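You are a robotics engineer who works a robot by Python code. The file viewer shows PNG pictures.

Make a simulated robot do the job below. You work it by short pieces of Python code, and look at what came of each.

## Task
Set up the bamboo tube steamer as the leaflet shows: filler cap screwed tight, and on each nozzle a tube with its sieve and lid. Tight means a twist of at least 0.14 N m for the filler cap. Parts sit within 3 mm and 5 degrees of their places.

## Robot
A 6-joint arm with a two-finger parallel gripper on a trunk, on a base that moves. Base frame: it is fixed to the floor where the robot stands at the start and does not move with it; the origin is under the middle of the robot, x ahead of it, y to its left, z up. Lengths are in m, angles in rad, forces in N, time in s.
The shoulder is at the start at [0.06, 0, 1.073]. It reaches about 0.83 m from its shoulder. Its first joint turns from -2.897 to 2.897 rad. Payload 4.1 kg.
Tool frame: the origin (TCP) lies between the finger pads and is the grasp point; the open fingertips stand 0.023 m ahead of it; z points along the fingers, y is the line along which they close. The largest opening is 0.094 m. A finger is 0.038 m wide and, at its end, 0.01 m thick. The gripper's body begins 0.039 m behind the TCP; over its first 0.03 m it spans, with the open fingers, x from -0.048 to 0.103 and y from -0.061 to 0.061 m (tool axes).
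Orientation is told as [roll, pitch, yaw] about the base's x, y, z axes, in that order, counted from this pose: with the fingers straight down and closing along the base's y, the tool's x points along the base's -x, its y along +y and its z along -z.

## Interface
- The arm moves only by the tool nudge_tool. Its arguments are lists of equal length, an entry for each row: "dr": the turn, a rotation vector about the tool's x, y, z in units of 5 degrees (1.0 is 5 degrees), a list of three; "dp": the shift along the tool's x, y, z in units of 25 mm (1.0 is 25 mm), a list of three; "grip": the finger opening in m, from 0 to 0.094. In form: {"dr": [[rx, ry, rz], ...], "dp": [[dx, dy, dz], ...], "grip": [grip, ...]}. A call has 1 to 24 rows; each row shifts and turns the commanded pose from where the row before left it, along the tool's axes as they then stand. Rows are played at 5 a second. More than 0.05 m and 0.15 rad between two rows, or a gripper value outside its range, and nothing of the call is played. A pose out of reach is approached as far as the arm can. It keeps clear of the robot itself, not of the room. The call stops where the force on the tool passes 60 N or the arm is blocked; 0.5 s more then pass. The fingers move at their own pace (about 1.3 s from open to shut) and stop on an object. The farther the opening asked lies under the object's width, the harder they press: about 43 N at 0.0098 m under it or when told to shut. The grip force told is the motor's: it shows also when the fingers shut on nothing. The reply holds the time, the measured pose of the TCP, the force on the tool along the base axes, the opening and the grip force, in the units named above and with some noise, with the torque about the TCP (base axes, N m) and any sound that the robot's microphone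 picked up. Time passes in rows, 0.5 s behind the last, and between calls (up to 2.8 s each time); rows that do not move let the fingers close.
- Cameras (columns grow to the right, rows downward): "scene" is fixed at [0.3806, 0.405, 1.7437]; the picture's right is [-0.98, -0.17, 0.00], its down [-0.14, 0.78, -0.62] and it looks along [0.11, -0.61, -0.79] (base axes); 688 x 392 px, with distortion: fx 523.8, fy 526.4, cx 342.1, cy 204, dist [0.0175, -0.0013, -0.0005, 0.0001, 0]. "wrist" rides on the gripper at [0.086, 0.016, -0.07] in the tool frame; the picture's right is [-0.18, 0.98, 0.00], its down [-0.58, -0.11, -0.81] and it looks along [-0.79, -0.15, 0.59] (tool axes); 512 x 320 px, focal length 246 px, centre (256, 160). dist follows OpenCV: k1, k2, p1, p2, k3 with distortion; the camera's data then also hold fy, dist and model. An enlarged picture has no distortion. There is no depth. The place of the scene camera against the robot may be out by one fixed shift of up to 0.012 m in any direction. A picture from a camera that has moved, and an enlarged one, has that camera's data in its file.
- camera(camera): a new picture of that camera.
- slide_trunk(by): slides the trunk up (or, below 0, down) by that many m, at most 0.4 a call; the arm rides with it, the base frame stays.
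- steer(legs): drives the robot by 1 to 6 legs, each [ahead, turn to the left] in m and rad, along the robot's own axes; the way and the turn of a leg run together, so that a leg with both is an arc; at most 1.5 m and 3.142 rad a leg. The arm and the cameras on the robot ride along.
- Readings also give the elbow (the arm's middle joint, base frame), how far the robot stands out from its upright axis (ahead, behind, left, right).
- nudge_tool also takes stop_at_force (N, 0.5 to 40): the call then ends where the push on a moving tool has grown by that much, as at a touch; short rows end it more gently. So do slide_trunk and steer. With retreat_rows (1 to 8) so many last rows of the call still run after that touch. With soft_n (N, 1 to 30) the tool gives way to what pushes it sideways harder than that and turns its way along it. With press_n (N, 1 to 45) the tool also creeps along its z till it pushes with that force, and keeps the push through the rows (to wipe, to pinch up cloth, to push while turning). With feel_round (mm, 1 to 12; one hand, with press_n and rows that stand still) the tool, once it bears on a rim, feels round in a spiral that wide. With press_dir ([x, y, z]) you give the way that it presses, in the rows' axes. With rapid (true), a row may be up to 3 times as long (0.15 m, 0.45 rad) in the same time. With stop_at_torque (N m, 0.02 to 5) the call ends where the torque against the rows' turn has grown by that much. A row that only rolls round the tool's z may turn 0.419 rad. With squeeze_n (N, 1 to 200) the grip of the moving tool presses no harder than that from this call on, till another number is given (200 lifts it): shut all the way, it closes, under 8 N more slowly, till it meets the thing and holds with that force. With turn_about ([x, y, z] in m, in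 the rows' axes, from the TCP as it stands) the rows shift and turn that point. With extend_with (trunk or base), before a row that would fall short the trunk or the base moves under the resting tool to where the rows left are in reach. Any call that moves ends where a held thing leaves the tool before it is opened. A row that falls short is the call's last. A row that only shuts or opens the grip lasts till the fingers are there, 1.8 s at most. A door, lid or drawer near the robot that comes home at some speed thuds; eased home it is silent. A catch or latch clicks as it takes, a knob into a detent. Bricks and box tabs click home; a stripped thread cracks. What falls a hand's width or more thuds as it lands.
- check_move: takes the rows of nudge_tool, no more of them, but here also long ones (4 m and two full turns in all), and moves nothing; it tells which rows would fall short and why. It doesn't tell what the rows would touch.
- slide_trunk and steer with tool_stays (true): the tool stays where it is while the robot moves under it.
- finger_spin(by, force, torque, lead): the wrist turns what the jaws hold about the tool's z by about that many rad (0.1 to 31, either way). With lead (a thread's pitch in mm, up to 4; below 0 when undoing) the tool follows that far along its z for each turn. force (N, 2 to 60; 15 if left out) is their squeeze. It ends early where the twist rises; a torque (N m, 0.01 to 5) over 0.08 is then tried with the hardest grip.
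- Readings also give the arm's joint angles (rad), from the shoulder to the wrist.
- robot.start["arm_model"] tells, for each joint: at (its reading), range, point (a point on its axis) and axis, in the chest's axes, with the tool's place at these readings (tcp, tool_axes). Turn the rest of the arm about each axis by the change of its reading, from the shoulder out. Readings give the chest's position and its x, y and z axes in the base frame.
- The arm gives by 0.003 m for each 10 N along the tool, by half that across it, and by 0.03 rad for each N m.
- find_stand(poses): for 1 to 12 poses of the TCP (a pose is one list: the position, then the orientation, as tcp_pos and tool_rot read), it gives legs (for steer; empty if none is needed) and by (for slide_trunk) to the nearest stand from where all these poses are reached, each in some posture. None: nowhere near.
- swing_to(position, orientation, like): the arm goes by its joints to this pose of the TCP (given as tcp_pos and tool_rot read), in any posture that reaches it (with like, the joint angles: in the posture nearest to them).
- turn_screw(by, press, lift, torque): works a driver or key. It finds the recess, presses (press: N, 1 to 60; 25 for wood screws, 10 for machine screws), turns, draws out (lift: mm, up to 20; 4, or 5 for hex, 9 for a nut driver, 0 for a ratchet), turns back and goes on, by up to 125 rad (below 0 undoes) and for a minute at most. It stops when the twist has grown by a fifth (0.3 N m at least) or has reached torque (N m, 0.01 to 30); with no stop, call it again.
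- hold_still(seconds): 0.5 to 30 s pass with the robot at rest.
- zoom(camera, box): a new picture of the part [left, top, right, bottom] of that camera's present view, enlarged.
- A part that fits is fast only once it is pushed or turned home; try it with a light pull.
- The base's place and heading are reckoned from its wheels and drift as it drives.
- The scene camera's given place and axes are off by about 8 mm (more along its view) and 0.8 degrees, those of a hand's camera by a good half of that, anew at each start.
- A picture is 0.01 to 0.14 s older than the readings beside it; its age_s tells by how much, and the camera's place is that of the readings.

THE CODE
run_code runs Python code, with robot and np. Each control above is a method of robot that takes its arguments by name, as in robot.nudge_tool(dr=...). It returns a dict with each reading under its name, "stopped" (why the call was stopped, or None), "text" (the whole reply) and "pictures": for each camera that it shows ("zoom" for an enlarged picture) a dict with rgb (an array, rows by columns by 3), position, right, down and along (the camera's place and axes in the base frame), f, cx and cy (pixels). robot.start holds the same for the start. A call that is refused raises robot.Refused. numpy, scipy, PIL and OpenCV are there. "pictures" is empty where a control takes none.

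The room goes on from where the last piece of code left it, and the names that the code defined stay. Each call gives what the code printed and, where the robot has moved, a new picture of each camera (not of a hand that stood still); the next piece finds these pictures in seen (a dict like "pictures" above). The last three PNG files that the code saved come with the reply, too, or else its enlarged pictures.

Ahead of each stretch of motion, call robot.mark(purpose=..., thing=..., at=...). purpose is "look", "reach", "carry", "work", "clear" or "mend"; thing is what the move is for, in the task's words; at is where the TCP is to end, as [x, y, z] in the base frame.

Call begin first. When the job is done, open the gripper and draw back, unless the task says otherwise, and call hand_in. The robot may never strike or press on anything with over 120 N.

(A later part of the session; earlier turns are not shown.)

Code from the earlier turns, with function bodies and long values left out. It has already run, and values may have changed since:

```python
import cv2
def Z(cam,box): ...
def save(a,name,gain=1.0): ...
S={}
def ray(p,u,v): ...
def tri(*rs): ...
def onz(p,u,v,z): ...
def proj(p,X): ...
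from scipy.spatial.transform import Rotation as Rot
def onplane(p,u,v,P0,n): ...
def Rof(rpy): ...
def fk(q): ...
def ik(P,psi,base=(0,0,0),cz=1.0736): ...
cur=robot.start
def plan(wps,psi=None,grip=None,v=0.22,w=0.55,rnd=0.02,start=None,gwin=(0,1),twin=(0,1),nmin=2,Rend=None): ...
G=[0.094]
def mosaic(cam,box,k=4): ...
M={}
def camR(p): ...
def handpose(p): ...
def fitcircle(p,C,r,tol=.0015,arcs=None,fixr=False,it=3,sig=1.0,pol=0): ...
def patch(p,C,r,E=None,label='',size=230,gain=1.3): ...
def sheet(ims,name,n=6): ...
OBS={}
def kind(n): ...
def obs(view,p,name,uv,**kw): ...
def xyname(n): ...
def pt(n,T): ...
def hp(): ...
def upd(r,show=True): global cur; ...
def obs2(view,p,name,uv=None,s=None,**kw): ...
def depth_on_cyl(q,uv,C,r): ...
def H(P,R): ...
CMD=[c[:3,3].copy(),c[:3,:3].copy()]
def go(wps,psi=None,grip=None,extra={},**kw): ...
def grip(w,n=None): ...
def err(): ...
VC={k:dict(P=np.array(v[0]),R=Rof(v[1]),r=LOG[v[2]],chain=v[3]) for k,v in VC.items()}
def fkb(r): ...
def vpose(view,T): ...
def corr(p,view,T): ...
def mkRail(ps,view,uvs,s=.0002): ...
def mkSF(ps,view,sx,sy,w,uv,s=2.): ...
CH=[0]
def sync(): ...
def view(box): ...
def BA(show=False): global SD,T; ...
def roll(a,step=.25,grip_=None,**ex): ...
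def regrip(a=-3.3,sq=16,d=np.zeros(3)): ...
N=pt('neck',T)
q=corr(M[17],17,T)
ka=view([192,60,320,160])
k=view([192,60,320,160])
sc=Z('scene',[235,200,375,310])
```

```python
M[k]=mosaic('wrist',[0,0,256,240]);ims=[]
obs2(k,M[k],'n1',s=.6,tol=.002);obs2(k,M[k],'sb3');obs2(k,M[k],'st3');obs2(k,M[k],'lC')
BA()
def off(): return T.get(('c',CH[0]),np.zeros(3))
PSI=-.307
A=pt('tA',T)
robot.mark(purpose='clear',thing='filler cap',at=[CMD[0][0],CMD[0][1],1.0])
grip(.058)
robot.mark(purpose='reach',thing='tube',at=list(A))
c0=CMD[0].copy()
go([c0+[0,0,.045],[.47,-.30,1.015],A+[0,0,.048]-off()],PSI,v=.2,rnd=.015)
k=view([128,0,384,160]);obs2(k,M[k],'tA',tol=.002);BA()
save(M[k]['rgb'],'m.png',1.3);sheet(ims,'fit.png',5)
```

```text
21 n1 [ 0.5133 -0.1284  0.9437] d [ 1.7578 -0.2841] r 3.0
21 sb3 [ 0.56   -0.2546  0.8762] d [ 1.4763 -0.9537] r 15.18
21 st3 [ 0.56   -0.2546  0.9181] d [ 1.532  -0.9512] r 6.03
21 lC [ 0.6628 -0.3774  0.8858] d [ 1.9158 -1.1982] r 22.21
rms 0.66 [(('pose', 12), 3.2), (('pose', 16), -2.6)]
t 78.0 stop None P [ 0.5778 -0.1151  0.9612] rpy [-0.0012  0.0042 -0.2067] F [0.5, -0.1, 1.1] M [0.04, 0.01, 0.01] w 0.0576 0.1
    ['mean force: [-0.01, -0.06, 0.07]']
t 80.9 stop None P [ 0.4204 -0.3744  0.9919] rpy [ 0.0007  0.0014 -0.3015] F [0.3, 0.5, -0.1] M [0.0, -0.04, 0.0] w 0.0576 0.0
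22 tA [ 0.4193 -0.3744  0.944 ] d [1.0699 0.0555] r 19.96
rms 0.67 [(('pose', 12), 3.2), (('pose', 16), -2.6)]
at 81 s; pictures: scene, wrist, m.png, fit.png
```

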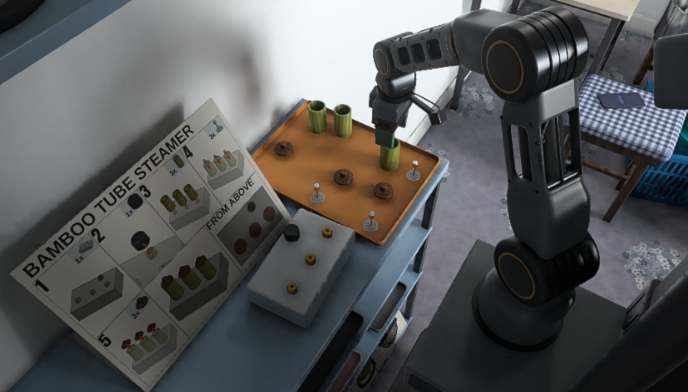

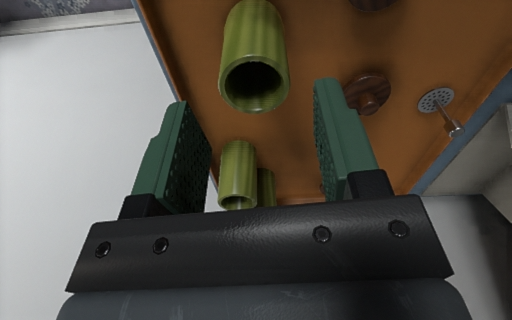

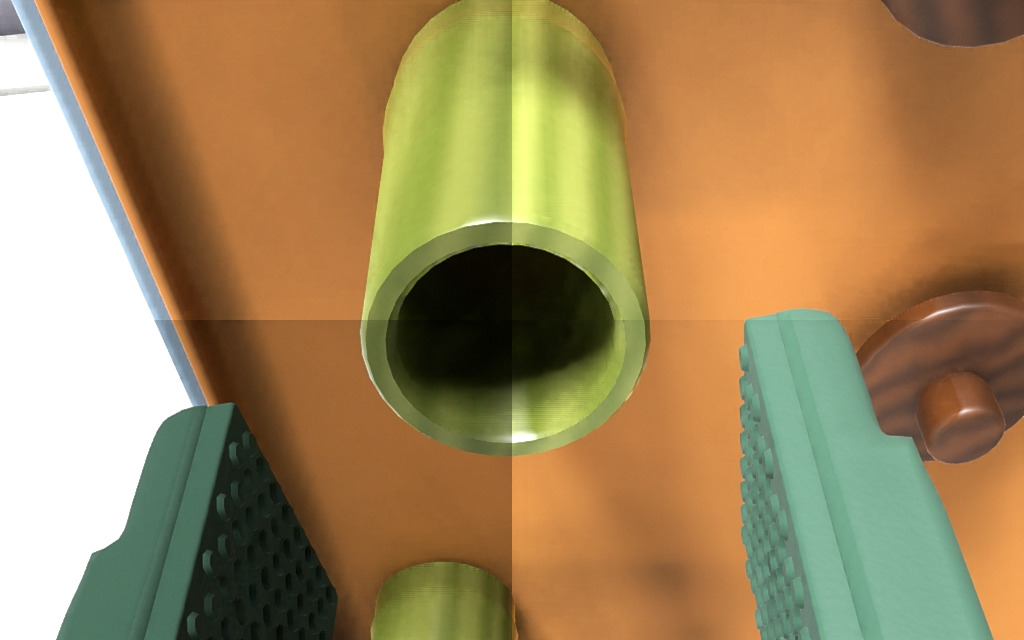

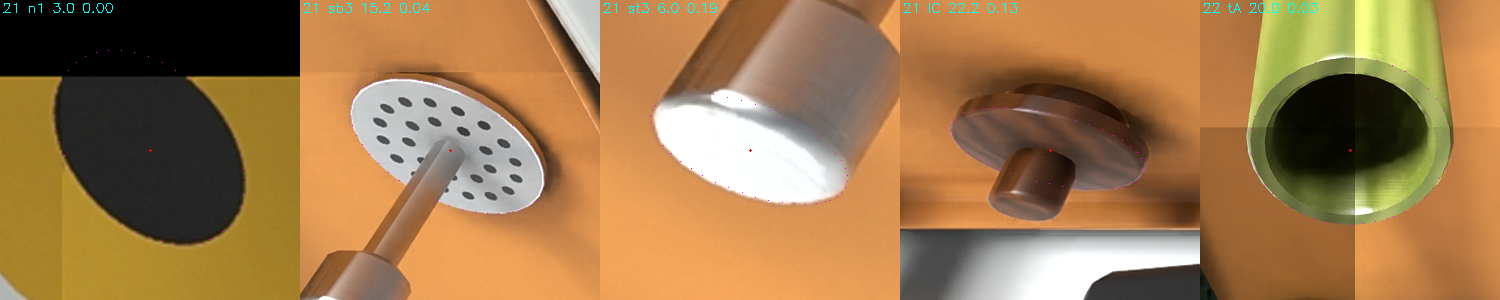

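```python
def loc(k): return vpose(k,T)[0]-VC[k]['P']
def rimin(k,z):
    P,R=vpose(k,T);q=corr(M[k],k,T)
    C,r,e,E=fitcircle(q,P+R@[0,0,z],.01995,tol=.0015,arcs=[(-65,65),(125,235)])
    X=q['position']+(C-q['position'])*.01995/r
    ims.append(patch(q,C,r,size=300));print('rim in tool',R.T@(C-P),'by size',R.T@(X-P),round(r*1e3,2),round(e*1e3,2))
    return R.T@(C-P)
ims=[]
S['tD2']=Z('scene',[285,90,399,155]);del OBS['S','tD'];obs2('S',S['tD2'],'tD');obs2('S22',S['tD2'],'tC')
A=pt('tA',T);print(A,loc(k))
go([A-loc(k)],PSI,v=.07)
k0=view([128,60,384,220]);P,R=vpose(k0,T);zt=P[2]-A[2];rimin(k0,zt)
grip(0.0,20)
if .036<cur['gripper_width']<.044:
    N=pt('n3',T);o=loc(k)
    robot.mark(purpose='carry',thing='tube',at=[N[0],N[1],1.001])
    c0=CMD[0].copy()
    go([c0+[0,0,.075],[.47,-.22,1.05],np.r_[N[:2],1.05]-o,np.r_[N[:2],1.026]-o],PSI,v=.2,rnd=.015)
    k=view([128,0,512,240]);rimin(k,zt);save(M[k]['rgb'],'m.png',1.3)
    sc=Z('scene',[235,220,375,310]);save(sc['rgb'],'s.png',1.4)
sheet(ims,'fit.png',4)
```

```text
S tD [ 0.5372 -0.4601  0.944 ] d [ 1.4642 -1.7179] r 19.98
S22 tC [ 0.5978 -0.4637  0.944 ] d [-0.0637 -0.3002] r 20.0
[ 0.4182 -0.3745  0.944 ] [ 0.0011  0.0001 -0.0004]
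t 82.3 stop None P [ 0.4175 -0.3761  0.9447] rpy [ 0.002   0.0008 -0.3011] F [-0.9, -0.2, -0.5] M [0.01, -0.02, -0.01] w 0.0576 0.0
rim in tool [-0.0009  0.0017  0.0007] by size [-0.0003  0.0018  0.0003] 20.07 0.04
t 83.9 stop None P [ 0.4178 -0.3759  0.9442] rpy [ 0.0021  0.0008 -0.3013] F [-0.6, 0.0, 0.2] M [-0.01, -0.03, -0.03] w 0.0415 21.0
    ['mean force: [-0.11, 0.03, -0.03]']
t 87.5 stop None P [ 0.5515 -0.0018  1.0263] rpy [-0.0005  0.0037 -0.3006] F [-1.0, 0.4, -0.3] M [0.01, 0.01, 0.0] w 0.0415 20.7
rim in tool [-0.0012 -0.      0.0007] by size [-0.0004  0.0001  0.0001] 20.14 0.04
at 88 s; pictures: scene, wrist, m.png, s.png, fit.png
```

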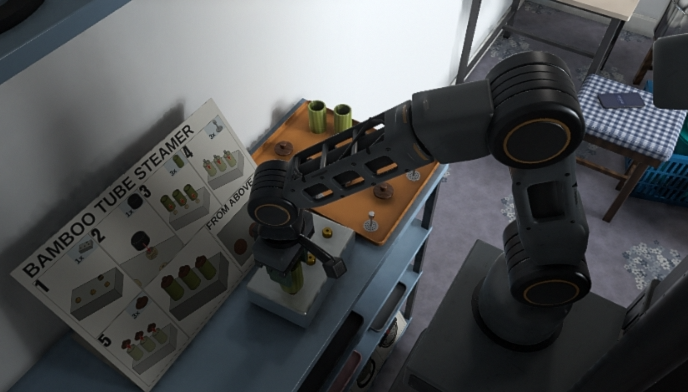

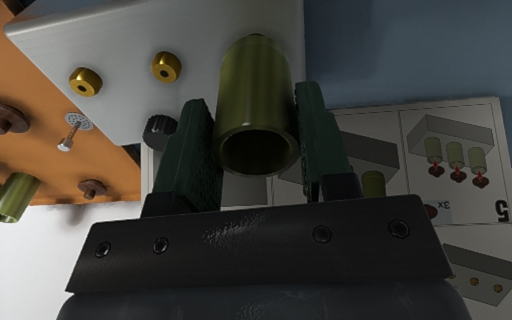

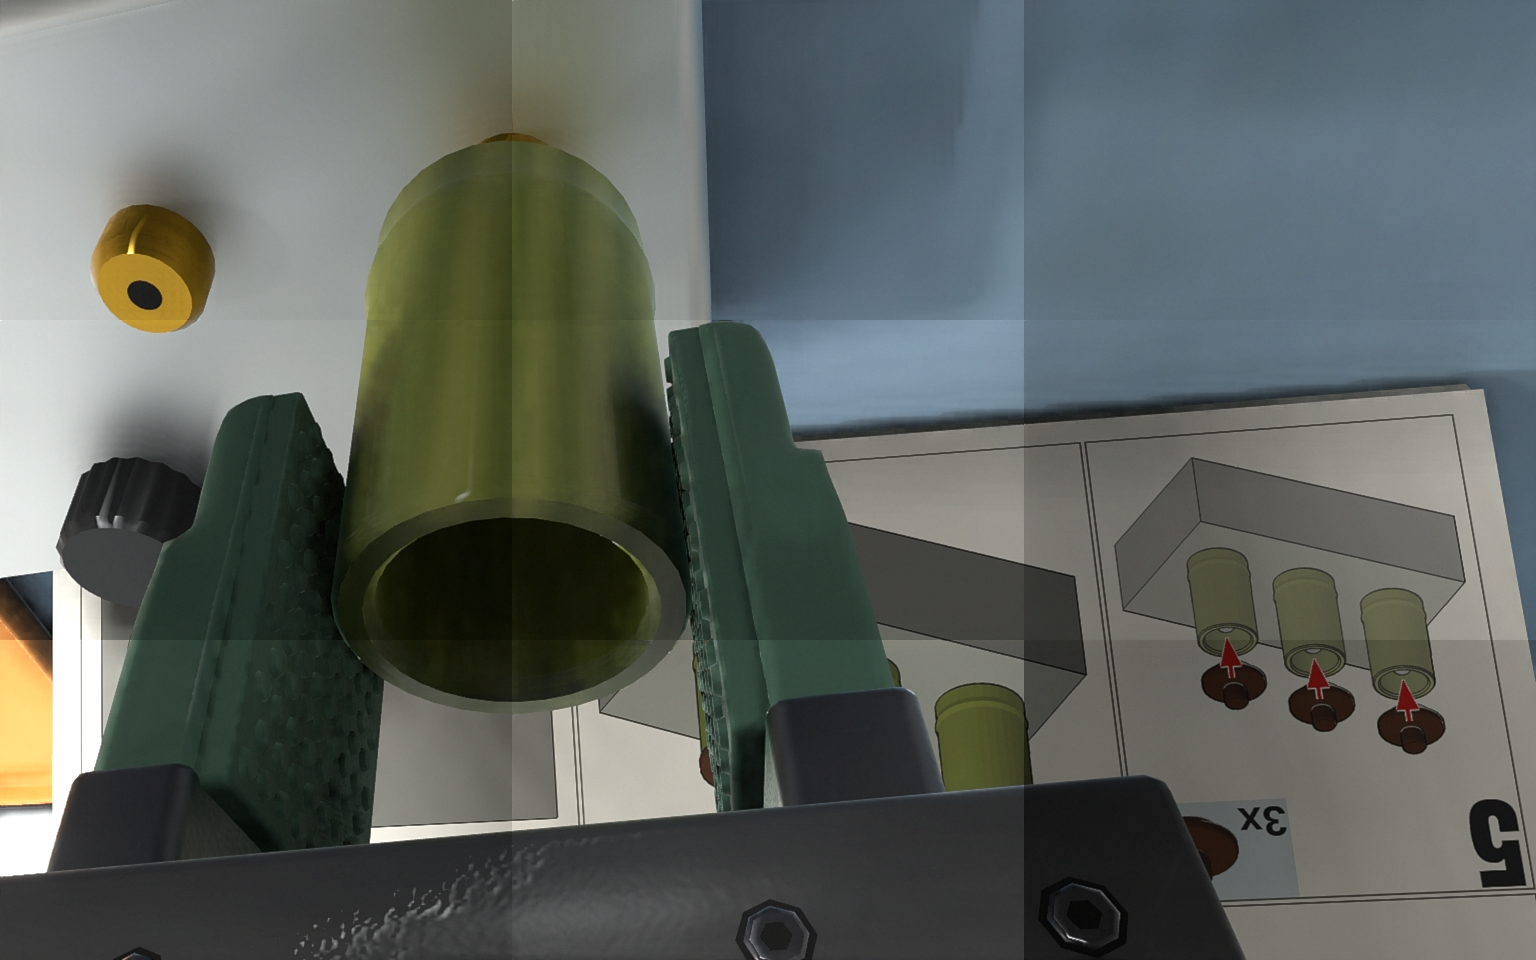

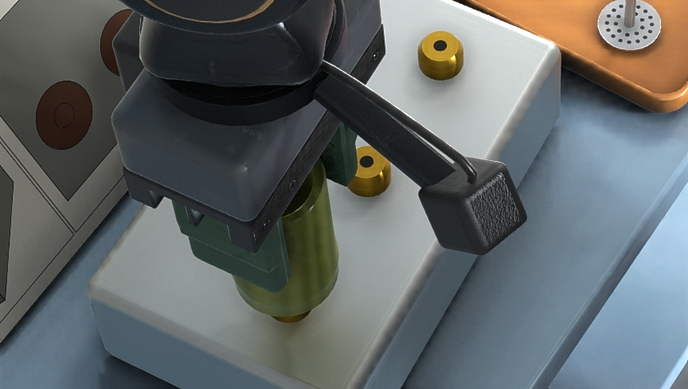

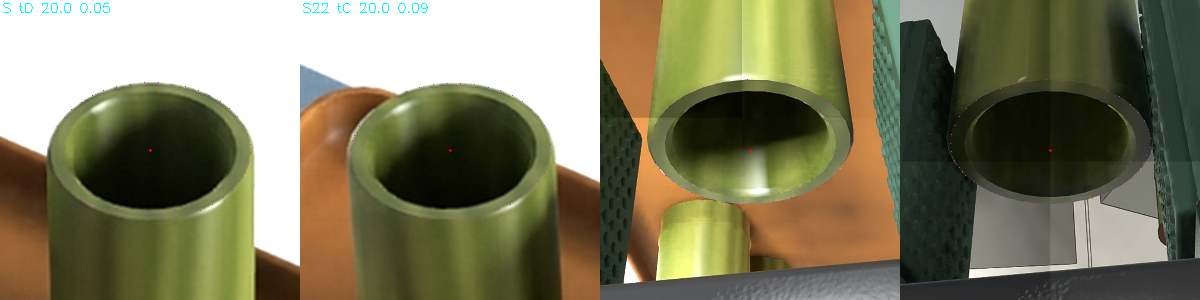

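```python
M[k]=mosaic('wrist',[0,0,384,240]);ims=[]
for n in ['n1','n2']: obs2(k,M[k],n,s=.6,tol=.002)
obs2(k,M[k],'st3');obs2(k0,M[k0],'tA',arcs=[(-65,65),(125,235)])
BA()
def botin(k,z,r=.0203):
    P,R=vpose(k,T);q=corr(M[k],k,T)
    C,r,e,E=fitcircle(q,P+R@[0,0,z],r,tol=.002,arcs=[(-65,-20),(20,65)])
    ims.append(patch(q,C,r,size=300));print('bottom in tool',R.T@(C-P),round(r*1e3,2),round(e*1e3,2))
zt=vpose(k0,T)[0][2]-pt('tA',T)[2]
ti=rimin(k,zt);botin(k,zt+.070)
P,R=vpose(k,T);N=pt('n3',T);d=N-(P+R@(ti+[0,0,.070]));print('shift',d,'P',P)
sheet(ims,'fit.png',3)
if np.linalg.norm(d[:2])<.003:
    c0=CMD[0].copy()
    go([c0+[d[0],d[1],-.006],c0+[d[0],d[1],-.029]],v=.016,rnd=0,extra=dict(stop_at_force=6))
    k=view([0,0,384,240]);save(M[k]['rgb'],'m.png',1.3)
    sc=Z('scene',[245,250,359,315]);save(sc['rgb'],'s.png',1.6)
```

```text
24 n1 [ 0.5128 -0.1272  0.9438] d [1.0571 0.8722] r 2.89
24 n2 [ 0.5326 -0.0644  0.9438] d [0.8594 0.4788] r 2.91
24 st3 [ 0.5597 -0.253   0.9181] d [1.1987 0.6581] r 5.59
23 tA [ 0.4188 -0.3747  0.944 ] d [ 0.615  -0.2124] r 20.07
rms 0.7 [(('pose', 12), 3.2), (('pose', 16), -2.6)]
rim in tool [-0.0008  0.0001  0.0004] by size [-0.0006  0.0001  0.0002] 19.99 0.05
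bottom in tool [-0.0014 -0.0001  0.0704] 21.17 0.03
shift [ 0.0006  0.0003 -0.0125] P [ 0.5506 -0.0023  1.0267]
t 90.4 stop stopped in row 12: the force on the tool changed by as much as was asked; the commanded pose now lies on the row's line, as far along as the tool got P [ 0.5516 -0.0032  1.0014] rpy [ 0.0003  0.0021 -0.3024] F [1.1, 0.1, 1.1] M [-0.03, -0.01, -0.03] w 0.0415 20.8
    ["stopped in row 12: the force on the tool changed by as much as was asked; the commanded pose now lies on the row's line, as far along as the tool got"]
at 90 s; pictures: scene, wrist, fit.png, m.png, s.png
```

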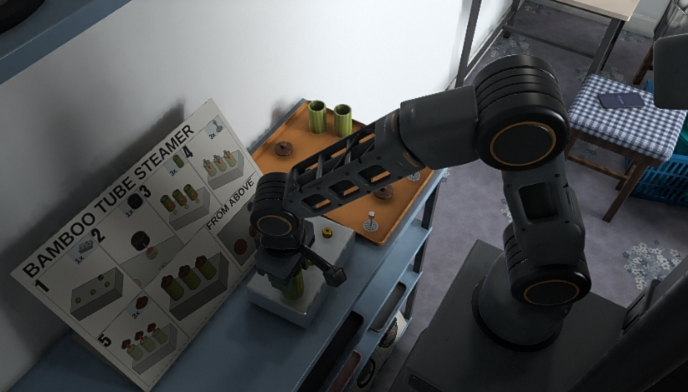

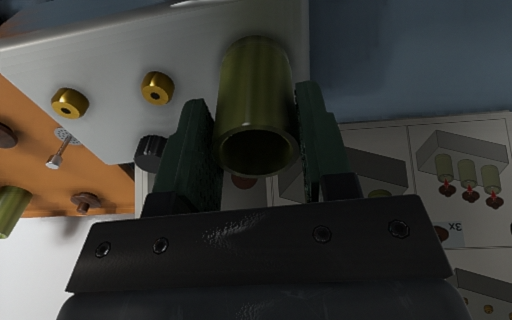

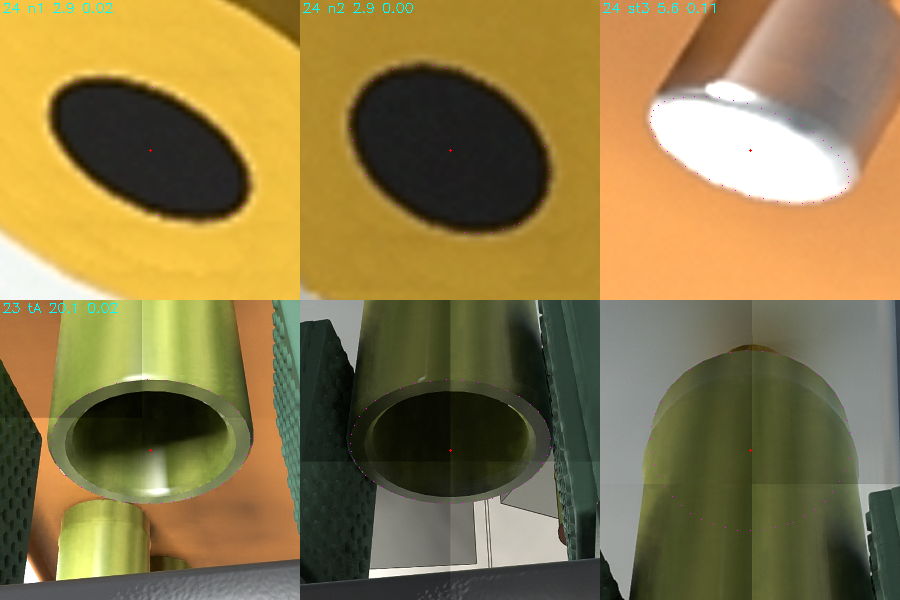

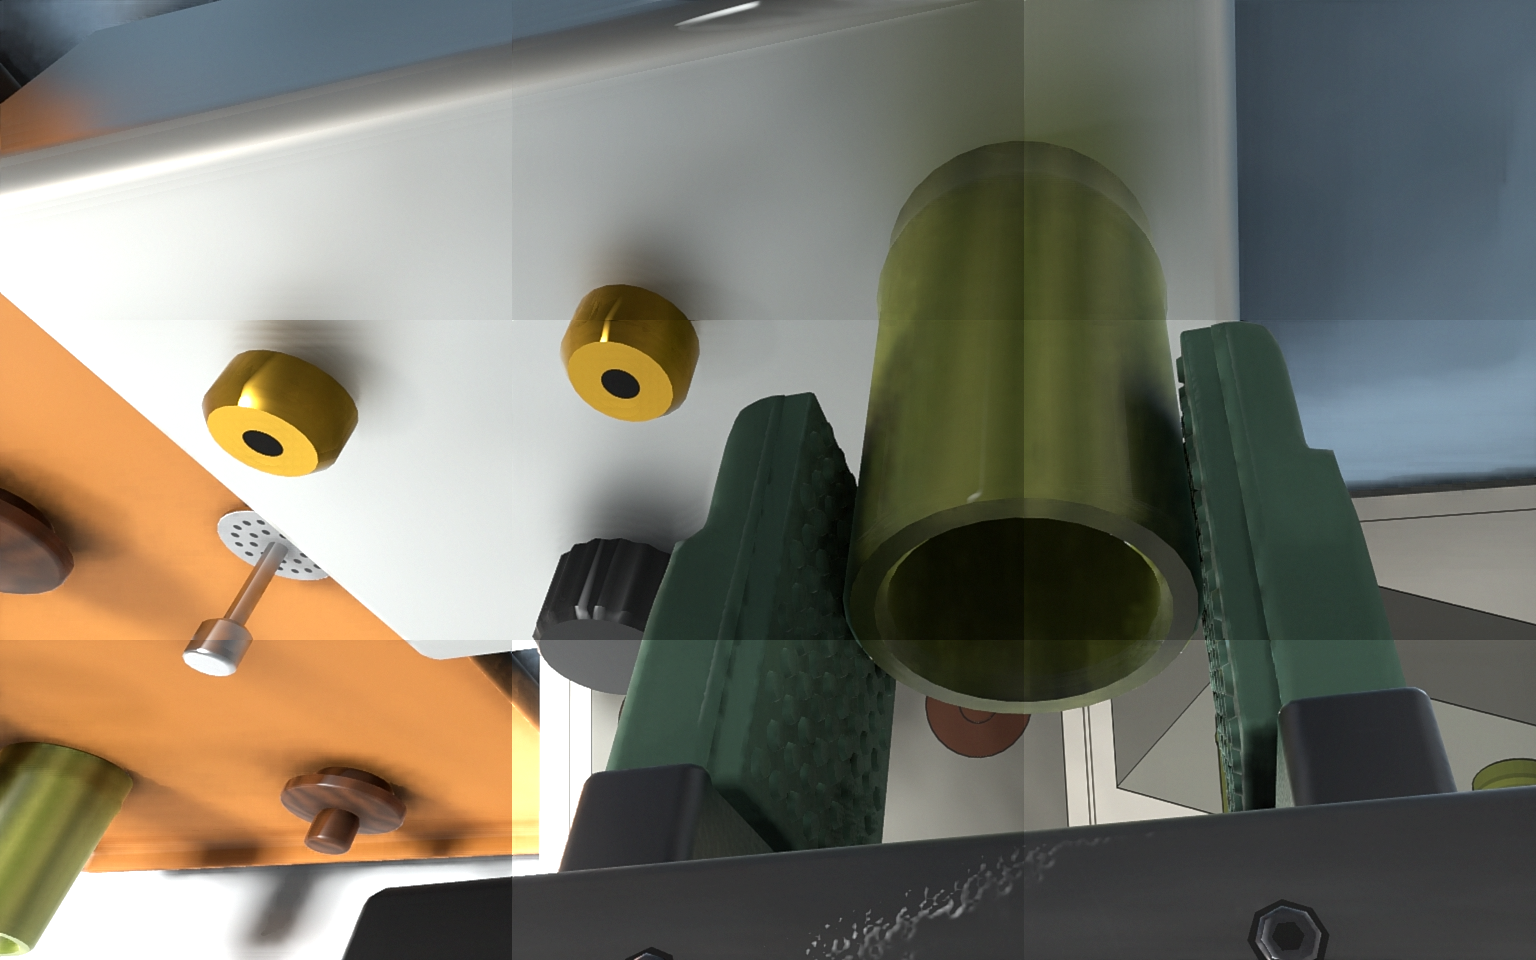

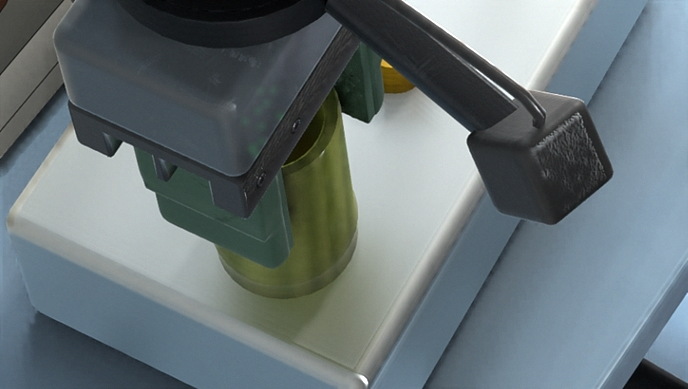

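```python
def go(wps,psi=None,grip=None,extra={},**kw):
    rows=plan(wps,psi,grip,start=tuple(CMD),**kw)
    r=robot.nudge_tool(**rows,**extra);G[0]=rows['grip'][-1]
    CMD[0]=np.array(wps[-1],float)
    if psi is not None: CMD[1]=Rof([0,0,psi])
    upd(r)
    if r['stopped']:
        P,R=CMD[0].copy(),CMD[1].copy();sync()
        if "row's line" in r['stopped']: CMD[0][:2]=P[:2];CMD[1]=R
    return r
CMD[0][:2]=(c0+d)[:2];CMD[1]=Rof([0.0005,0.002,-.302]);VC[k]['P']=CMD[0].copy()
ims=[]
for n in ['n1','n2']: obs2(k,M[k],n,s=.6,tol=.002)
BA();o=loc(k);print(vpose(k,T)[0],o)
robot.mark(purpose='clear',thing='tube',at=[N[0],N[1],1.04])
grip(.056)
A=pt('tD',T)
robot.mark(purpose='reach',thing='tube',at=list(A))
c0=CMD[0].copy()
go([c0+[0,0,.05],[.54,-.33,1.025],A+[0,0,.048]-o],PSI,v=.2,rnd=.012)
k=view([128,0,384,160]);obs2(k,M[k],'tD',tol=.002);BA()
save(M[k]['rgb'],'m.png',1.3);sheet(ims,'fit.png',3)
sc=Z('scene',[235,215,375,310]);save(sc['rgb'],'s.png',1.4)
```

```text
25 n1 [ 0.5121 -0.1284  0.9439] d [ 0.2233 -0.3203] r 2.89
25 n2 [ 0.532  -0.0655  0.9439] d [ 0.241  -0.5033] r 2.91
rms 0.7 [(('pose', 12), 3.2), (('pose', 16), -2.6)]
[ 0.5512 -0.0028  1.0015] [ 0.0002 -0.0011 -0.0002]
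t 91.2 stop None P [ 0.5516 -0.0031  1.0012] rpy [ 0.0001  0.0022 -0.3023] F [0.1, -0.3, 1.2] M [0.02, 0.0, -0.02] w 0.056 0.0
    ['mean force: [-0.05, -0.02, -0.28]']
t 94.9 stop None P [ 0.5344 -0.4588  0.9922] rpy [ 0.0005 -0.0053 -0.309 ] F [0.8, 0.5, -1.2] M [-0.02, 0.0, -0.02] w 0.056 0.1
26 tD [ 0.5368 -0.4609  0.9439] d [ 0.3529 -1.6856] r 20.16
rms 0.71 [(('pose', 12), 3.1), (('pose', 16), -2.6)]
at 95 s; pictures: scene, wrist, m.png, fit.png, s.png
```

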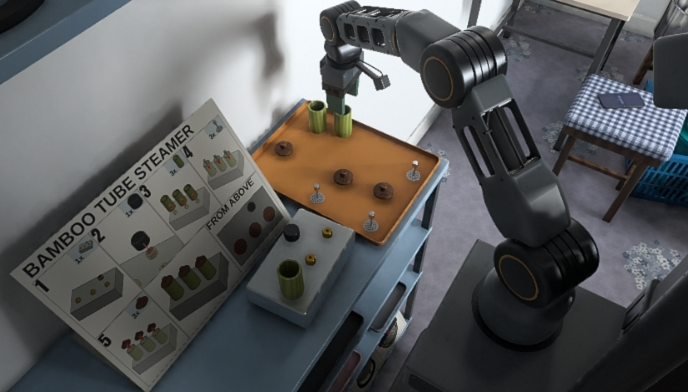

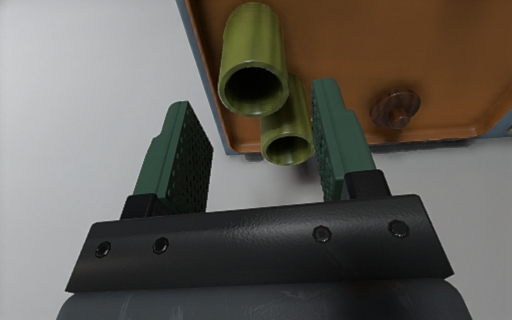

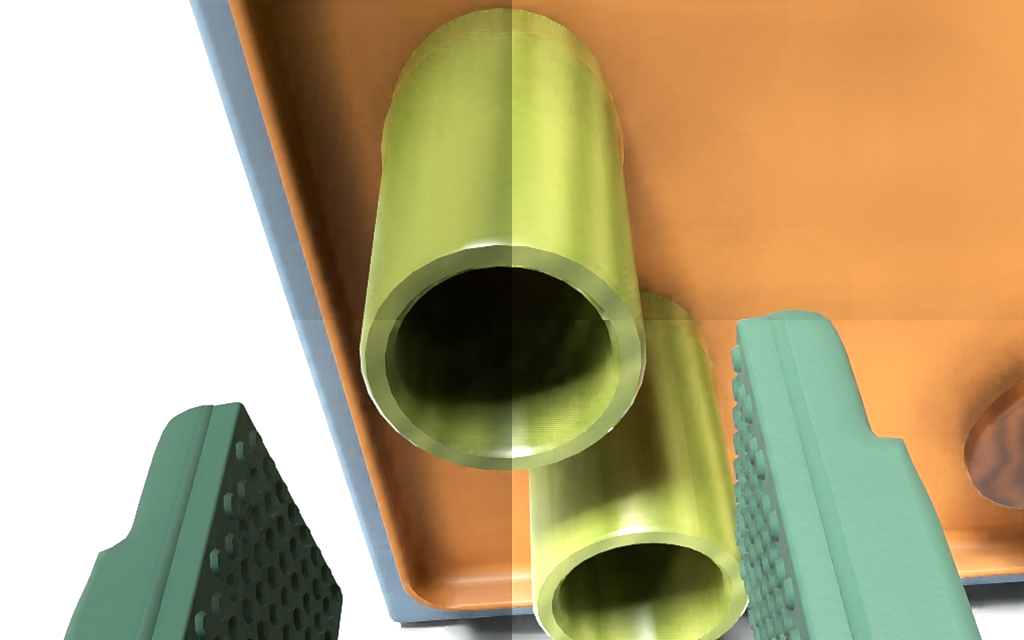

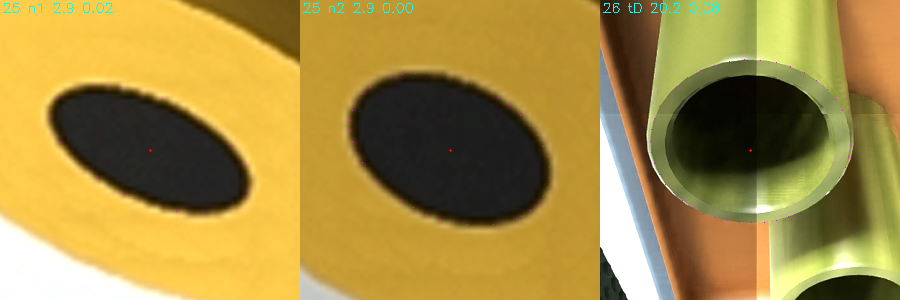

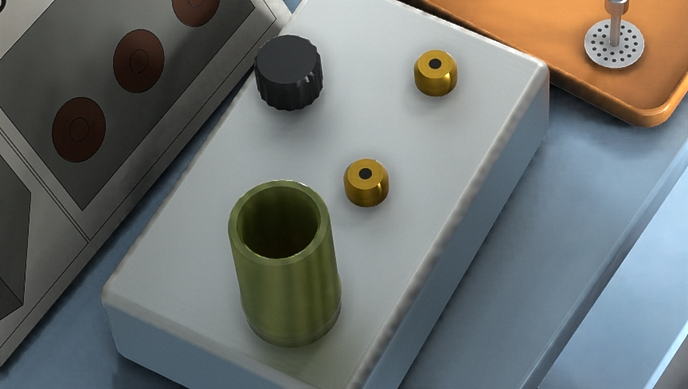

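```python
def rot_sync():
    CMD[1]=Rot.from_matrix([hp()[1],Rof(cur['tool_rot']),CMD[1]]).mean().as_matrix()
def tube_pick_carry(name,noz,k,via):
    global zt,k0
    A=pt(name,T);o=loc(k);rot_sync()
    go([A-o],PSI,v=.07)
    k0=view([128,60,384,220]);P,R=vpose(k0,T);zt=P[2]-A[2];ti=rimin(k0,zt)
    if np.linalg.norm(ti[:2])>.003: return None
    obs2(k0,M[k0],name,arcs=[(-65,65),(125,235)])
    grip(0.0,20)
    if not .038<cur['gripper_width']<.044: return None
    N=pt(noz,T)
    robot.mark(purpose='carry',thing='tube',at=[N[0],N[1],1.001])
    c0=CMD[0].copy()
    go([c0+[0,0,.09],via,np.r_[N[:2],1.05]-o,np.r_[N[:2],1.026]-o],PSI,v=.2,rnd=.012);CH[0]+=1
    k=view([0,0,384,240]);rimin(k,zt);save(M[k]['rgb'],'m.png',1.3)
    return k
ims=[]
k=tube_pick_carry('tD','n2',k,[.535,-.3,1.05])
sc=Z('scene',[235,200,375,300]);save(sc['rgb'],'s.png',1.4)
sheet(ims,'fit.png',3)
```

```text
t 96.4 stop None P [ 0.539  -0.461   0.9436] rpy [-0.0015  0.0022 -0.3074] F [-0.3, -0.1, -0.4] M [-0.05, 0.01, 0.0] w 0.056 0.2
rim in tool [ 0.0004  0.001  -0.0004] by size [ 0.001   0.0012 -0.0008] 20.09 0.02
27 tD [ 0.539  -0.4599  0.944 ] d [1.9453 0.2764] r 20.09
t 97.9 stop None P [ 0.5379 -0.462   0.9435] rpy [-0.0016  0.0043 -0.309 ] F [0.4, 0.7, 0.7] M [0.02, -0.03, -0.02] w 0.0407 21.3
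    ['mean force: [-0.27, 0.05, 0.28]']
t 101.5 stop None P [ 0.532  -0.0644  1.0254] rpy [-0.0025  0.0025 -0.3098] F [-0.5, 0.8, -1.2] M [-0.01, -0.01, -0.02] w 0.0406 20.4
rim in tool [ 0.0013  0.0003 -0.0004] by size [0.0006 0.0002 0.0002] 19.79 0.04
at 102 s; pictures: scene, wrist, m.png, s.png, fit.png
```

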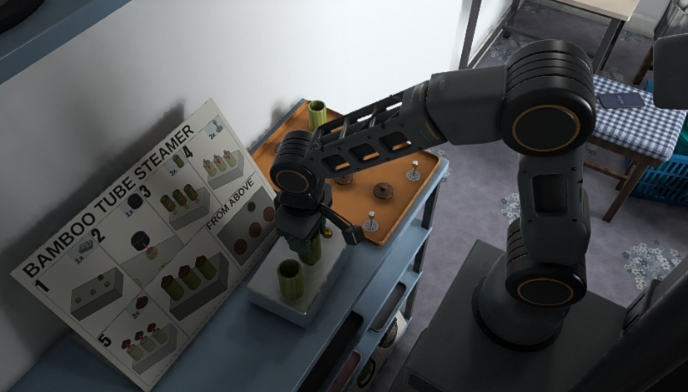

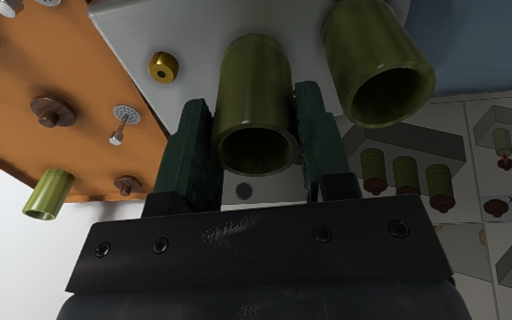

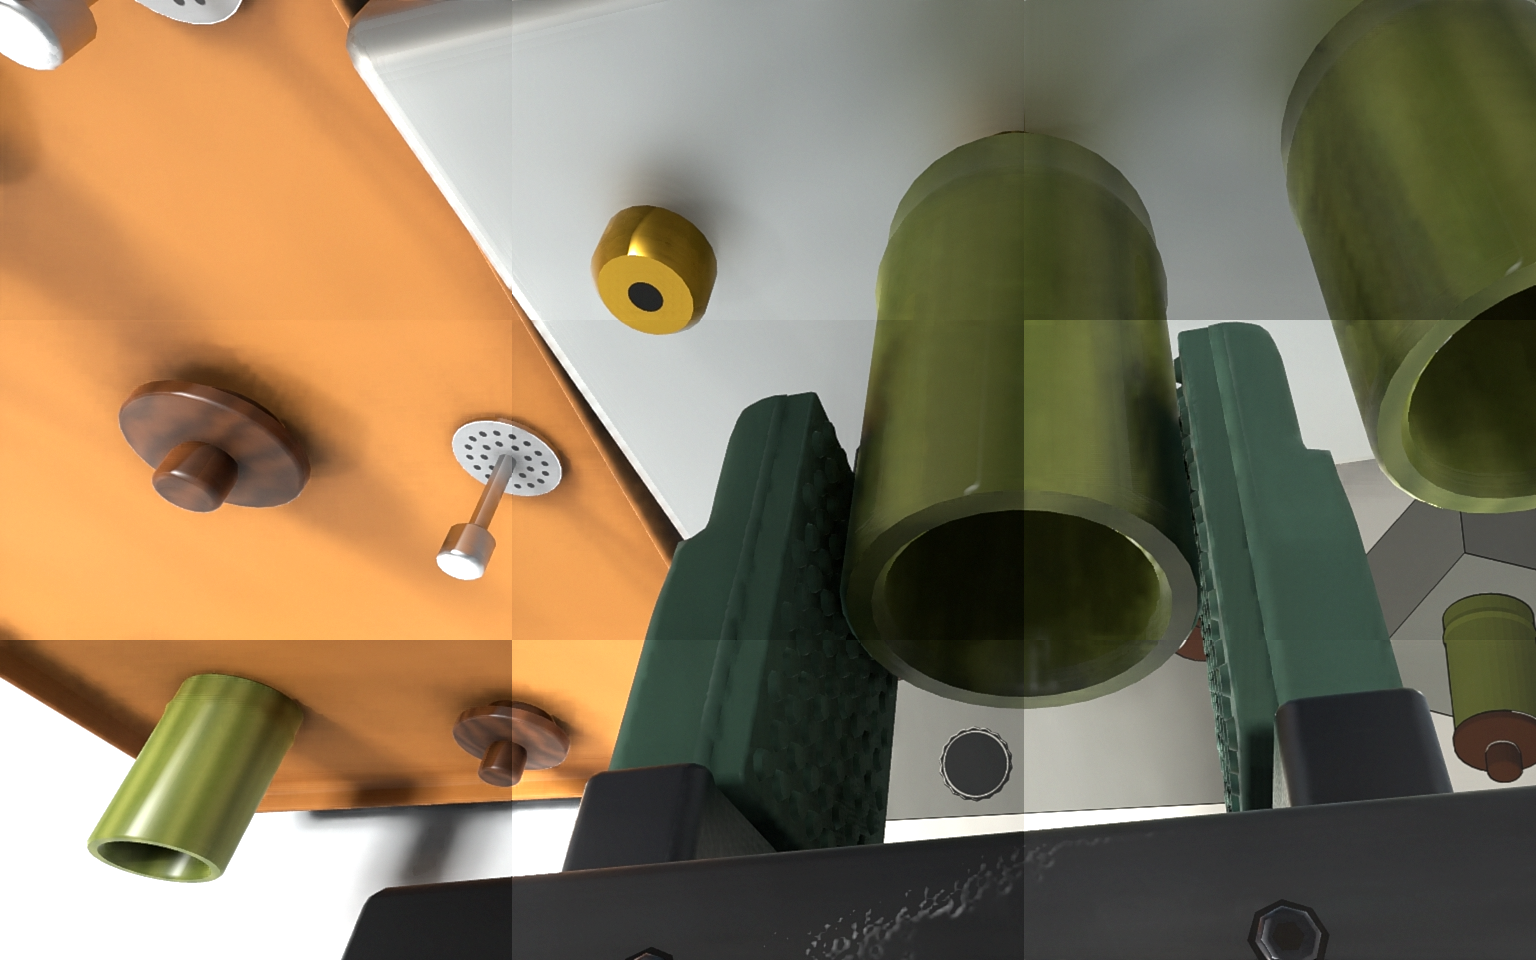

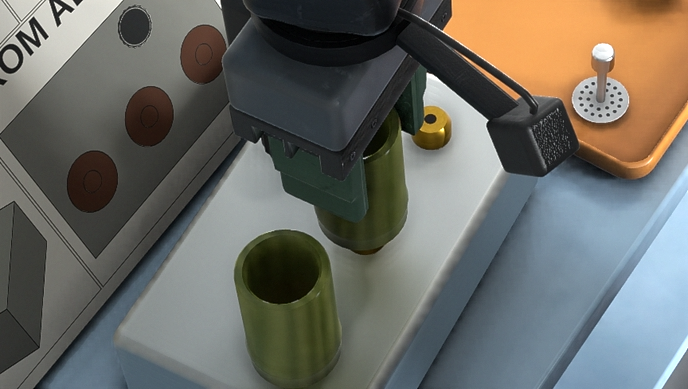

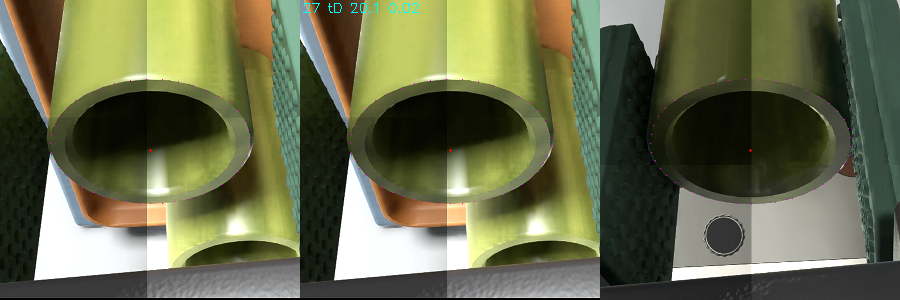

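```python
def tube_place(name,noz,k,marks):
    for n in marks: obs2(k,M[k],n,s=.6 if n[0]=='n' else None,tol=.002)
    BA()
    z=vpose(k0,T)[0][2]-pt(name,T)[2]
    ti=rimin(k,z)
    P,R=vpose(k,T);N=pt(noz,T);d=N-(P+R@(ti+[0,0,.070]));print('shift',d,'P',P)
    if np.linalg.norm(d[:2])>.0035: return None
    c0=CMD[0].copy()
    go([c0+[d[0],d[1],-.006],c0+[d[0],d[1],.998-P[2]]],v=.016,rnd=0,extra=dict(stop_at_force=6))
    k=view([0,0,384,240]);save(M[k]['rgb'],'m.png',1.3)
    return k
ims=[]
k=tube_place('tD','n2',k,['n1','sb3','st3'])
obs2(k,M[k],'n1',s=.6,tol=.002);BA();P=vpose(k,T)[0];o=loc(k);print(P,o)
if abs(P[2]-1.001)<.0018:
    robot.mark(purpose='clear',thing='tube',at=[P[0],P[1],1.04])
    grip(.050)
    A=pt('tC',T)
    robot.mark(purpose='reach',thing='tube',at=list(A))
    c0=CMD[0].copy()
    go([c0+[0,0,.05],[.58,-.35,1.025],A+[0,0,.048]-o],PSI,grip=.056,gwin=(.25,1),v=.2,rnd=.012);CH[0]+=1
    k=view([128,0,384,160]);obs2(k,M[k],'tC',tol=.002);BA()
    save(M[k]['rgb'],'m.png',1.3)
sheet(ims,'fit.png',3)
sc=Z('scene',[235,215,375,310]);save(sc['rgb'],'s.png',1.4)
```

```text
28 n1 [ 0.5116 -0.1283  0.9439] d [-0.2715 -0.2617] r 2.92
28 sb3 [ 0.5581 -0.2541  0.8763] d [-0.3919 -0.3471] r 15.15
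28 st3 [ 0.5582 -0.2545  0.9182] d [-0.2498 -0.792 ] r 5.52
rms 0.71 [(('pose', 12), 3.1), (('pose', 16), -2.6)]
rim in tool [ 0.0007 -0.0007 -0.001 ] by size [-0.0064 -0.0022  0.0045] 18.46 0.17
shift [ 0.0005 -0.0002 -0.0123] P [ 0.5322 -0.0642  1.0252]
t 104.6 stop stopped in row 11: the force on the tool changed by as much as was asked; the commanded pose now lies on the row's line, as far along as the tool got P [ 0.5326 -0.065   1.0032] rpy [-0.002   0.0007 -0.3076] F [0.1, -0.2, 0.0] M [-0.04, 0.0, -0.01] w 0.0406 20.6
    ["stopped in row 11: the force on the tool changed by as much as was asked; the commanded pose now lies on the row's line, as far along as the tool got"]
29 n1 [ 0.5134 -0.1292  0.9439] d [ 1.5719 -1.0952] r 2.95
rms 0.71 [(('pose', 12), 3.1), (('pose', 16), -2.6)]
[ 0.5318 -0.0651  1.0018] [-0.0014 -0.0001 -0.0002]
t 105.4 stop None P [ 0.5326 -0.0648  1.0031] rpy [-0.0021  0.0009 -0.3076] F [0.4, -0.9, 0.6] M [0.02, 0.02, 0.0] w 0.0495 0.0
    ['mean force: [0.07, -0.05, 0.37]']
t 108.9 stop None P [ 0.5985 -0.4613  0.9925] rpy [ 0.0005  0.0005 -0.3064] F [-0.2, 0.0, -0.3] M [-0.02, 0.02, 0.02] w 0.0557 0.1
30 tC [ 0.5978 -0.4629  0.9441] d [-0.0927  0.4108] r 19.91
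rms 0.71 [(('pose', 12), 3.1), (('pose', 16), -2.6)]
at 109 s; pictures: scene, wrist, m.png, fit.png, s.png
```

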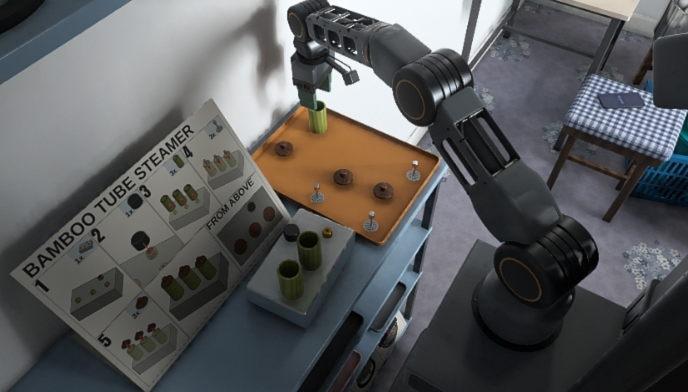

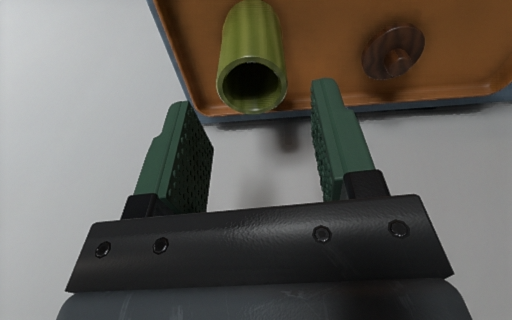

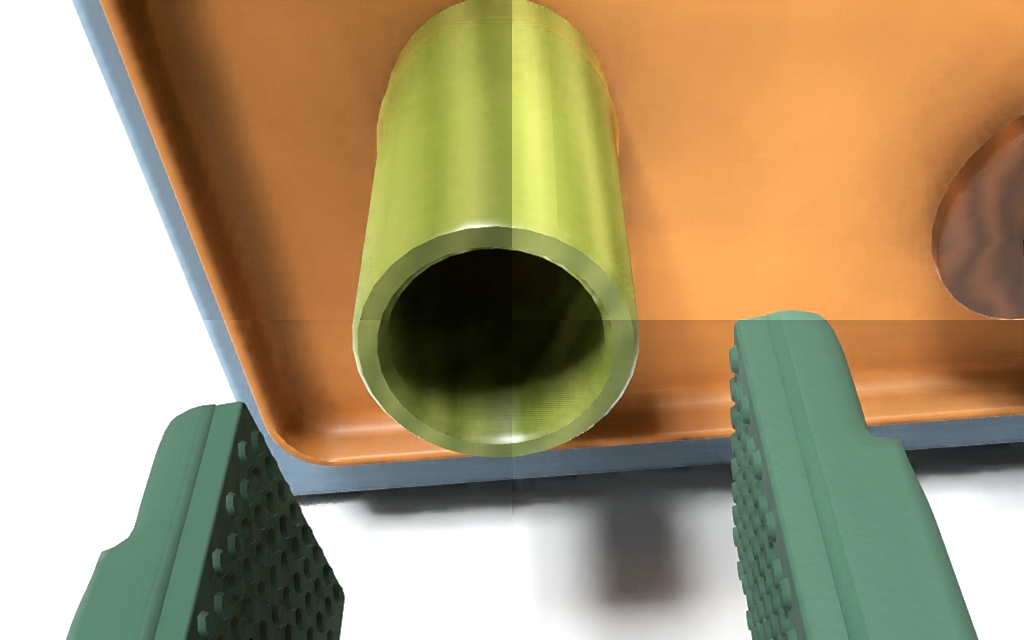

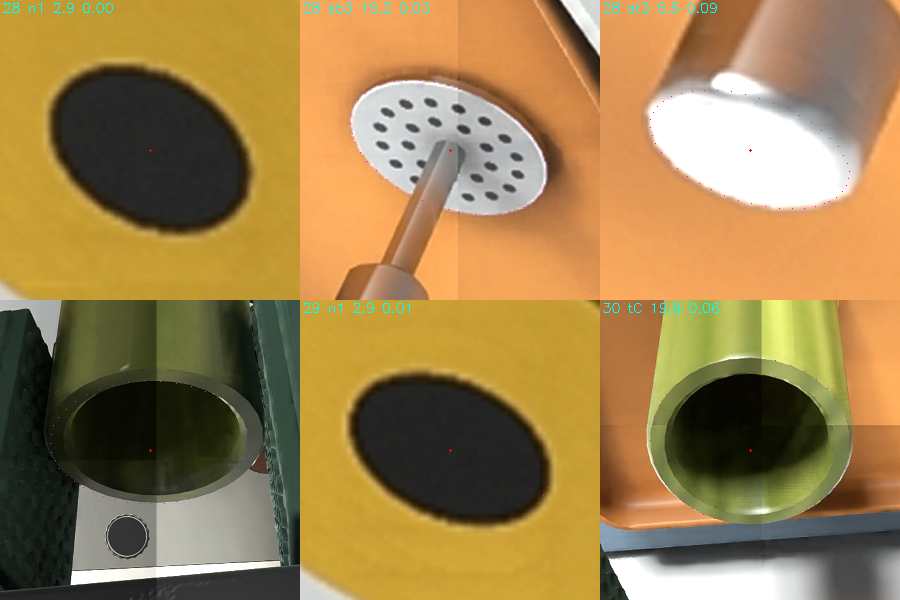

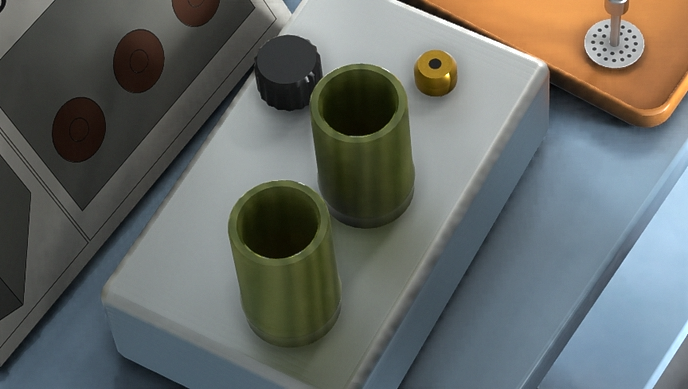

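```python
def tube_place(name,noz,k,marks):
    for n in marks: obs2(k,M[k],n,s=.6 if n[0]=='n' else None,tol=.002)
    BA()
    z=vpose(k0,T)[0][2]-pt(name,T)[2]
    ti=rimin(k0,z);ti[1]=0.0001
    P,R=vpose(k,T);N=pt(noz,T);d=N-(P+R@(ti+[0,0,.070]));print('shift',d,'P',P)
    if np.linalg.norm(d[:2])>.0035: return None
    c0=CMD[0].copy()
    go([c0+[d[0],d[1],-.006],c0+[d[0],d[1],.998-P[2]]],v=.016,rnd=0,extra=dict(stop_at_force=6))
    k=view([0,0,512,240]);save(M[k]['rgb'],'m.png',1.3)
    return k
def shift_of(ref,box):
    now=Z('scene',box)
    a,b=[cv2.cvtColor(x['rgb'],cv2.COLOR_RGB2GRAY).astype(np.float32) for x in (ref,now)]
    m=cv2.matchTemplate(b,a[30:-30,30:-30],cv2.TM_CCOEFF_NORMED);_,mx,_,l=cv2.minMaxLoc(m)
    return np.array(l)-30,mx
SBOX=[280,302,330,330];SREF=Z('scene',SBOX)
def steamer_ok():
    s,mx=shift_of(SREF,SBOX);print('steamer corner shift px',s,round(mx,2));return np.abs(s).max()<=4 and mx>.75
ims=[]
k=tube_pick_carry('tC','n1',k,[.55,-.3,1.05])
if k and steamer_ok():
    k=tube_place('tC','n1',k,['sb3','st3'])
sheet(ims,'fit.png',3)
sc=Z('scene',[245,180,385,280]);save(sc['rgb'],'s.png',1.4)
```

```text
t 110.3 stop None P [ 0.5986 -0.4652  0.943 ] rpy [-0.0013  0.0004 -0.3074] F [0.0, 0.0, 0.1] M [0.02, -0.01, -0.02] w 0.0557 0.1
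rim in tool [ 0.0004  0.0014 -0.0011] by size [ 0.0004  0.0014 -0.0011] 19.96 0.02
31 tC [ 0.5986 -0.4638  0.9441] d [ 0.9047 -0.5379] r 19.96
t 111.7 stop None P [ 0.5982 -0.4646  0.9438] rpy [-0.0014  0.0011 -0.3096] F [0.3, 0.9, -0.1] M [0.01, 0.01, 0.01] w 0.0411 16.7
    ['mean force: [0.11, 0.07, 0.06]']
t 115.2 stop None P [ 0.511  -0.1293  1.0257] rpy [-0.0018  0.0009 -0.3057] F [-0.7, 0.6, -1.3] M [-0.01, 0.03, 0.0] w 0.0409 21.3
rim in tool [ 0.0018  0.0004 -0.0011] by size [ 0.0006  0.0002 -0.0001] 19.66 0.02
steamer corner shift px [0 0] 0.99
32 sb3 [ 0.5584 -0.2522  0.8763] d [-0.0381  1.4708] r 15.31
32 st3 [ 0.5565 -0.2529  0.9182] d [-1.9521  0.828 ] r 4.26
rms 0.76 [((32, 'st3'), 3.1), (('pose', 12), 3.2), (('pose', 16), -2.6)]
rim in tool [ 0.0009  0.0015 -0.0014] by size [ 0.0005  0.0014 -0.0011] 19.86 0.02
shift [ 0.0015  0.0015 -0.0136] P [ 0.5111 -0.1298  1.0261]
t 118.0 stop stopped in row 12: the force on the tool changed by as much as was asked; the commanded pose now lies on the row's line, as far along as the tool got P [ 0.5138 -0.1287  1.0012] rpy [-0.0028  0.0003 -0.3097] F [-1.2, -0.4, 0.2] M [-0.06, -0.01, 0.01] w 0.0409 21.0
    ["stopped in row 12: the force on the tool changed by as much as was asked; the commanded pose now lies on the row's line, as far along as the tool got"]
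at 118 s; pictures: scene, wrist, fit.png, s.png
```

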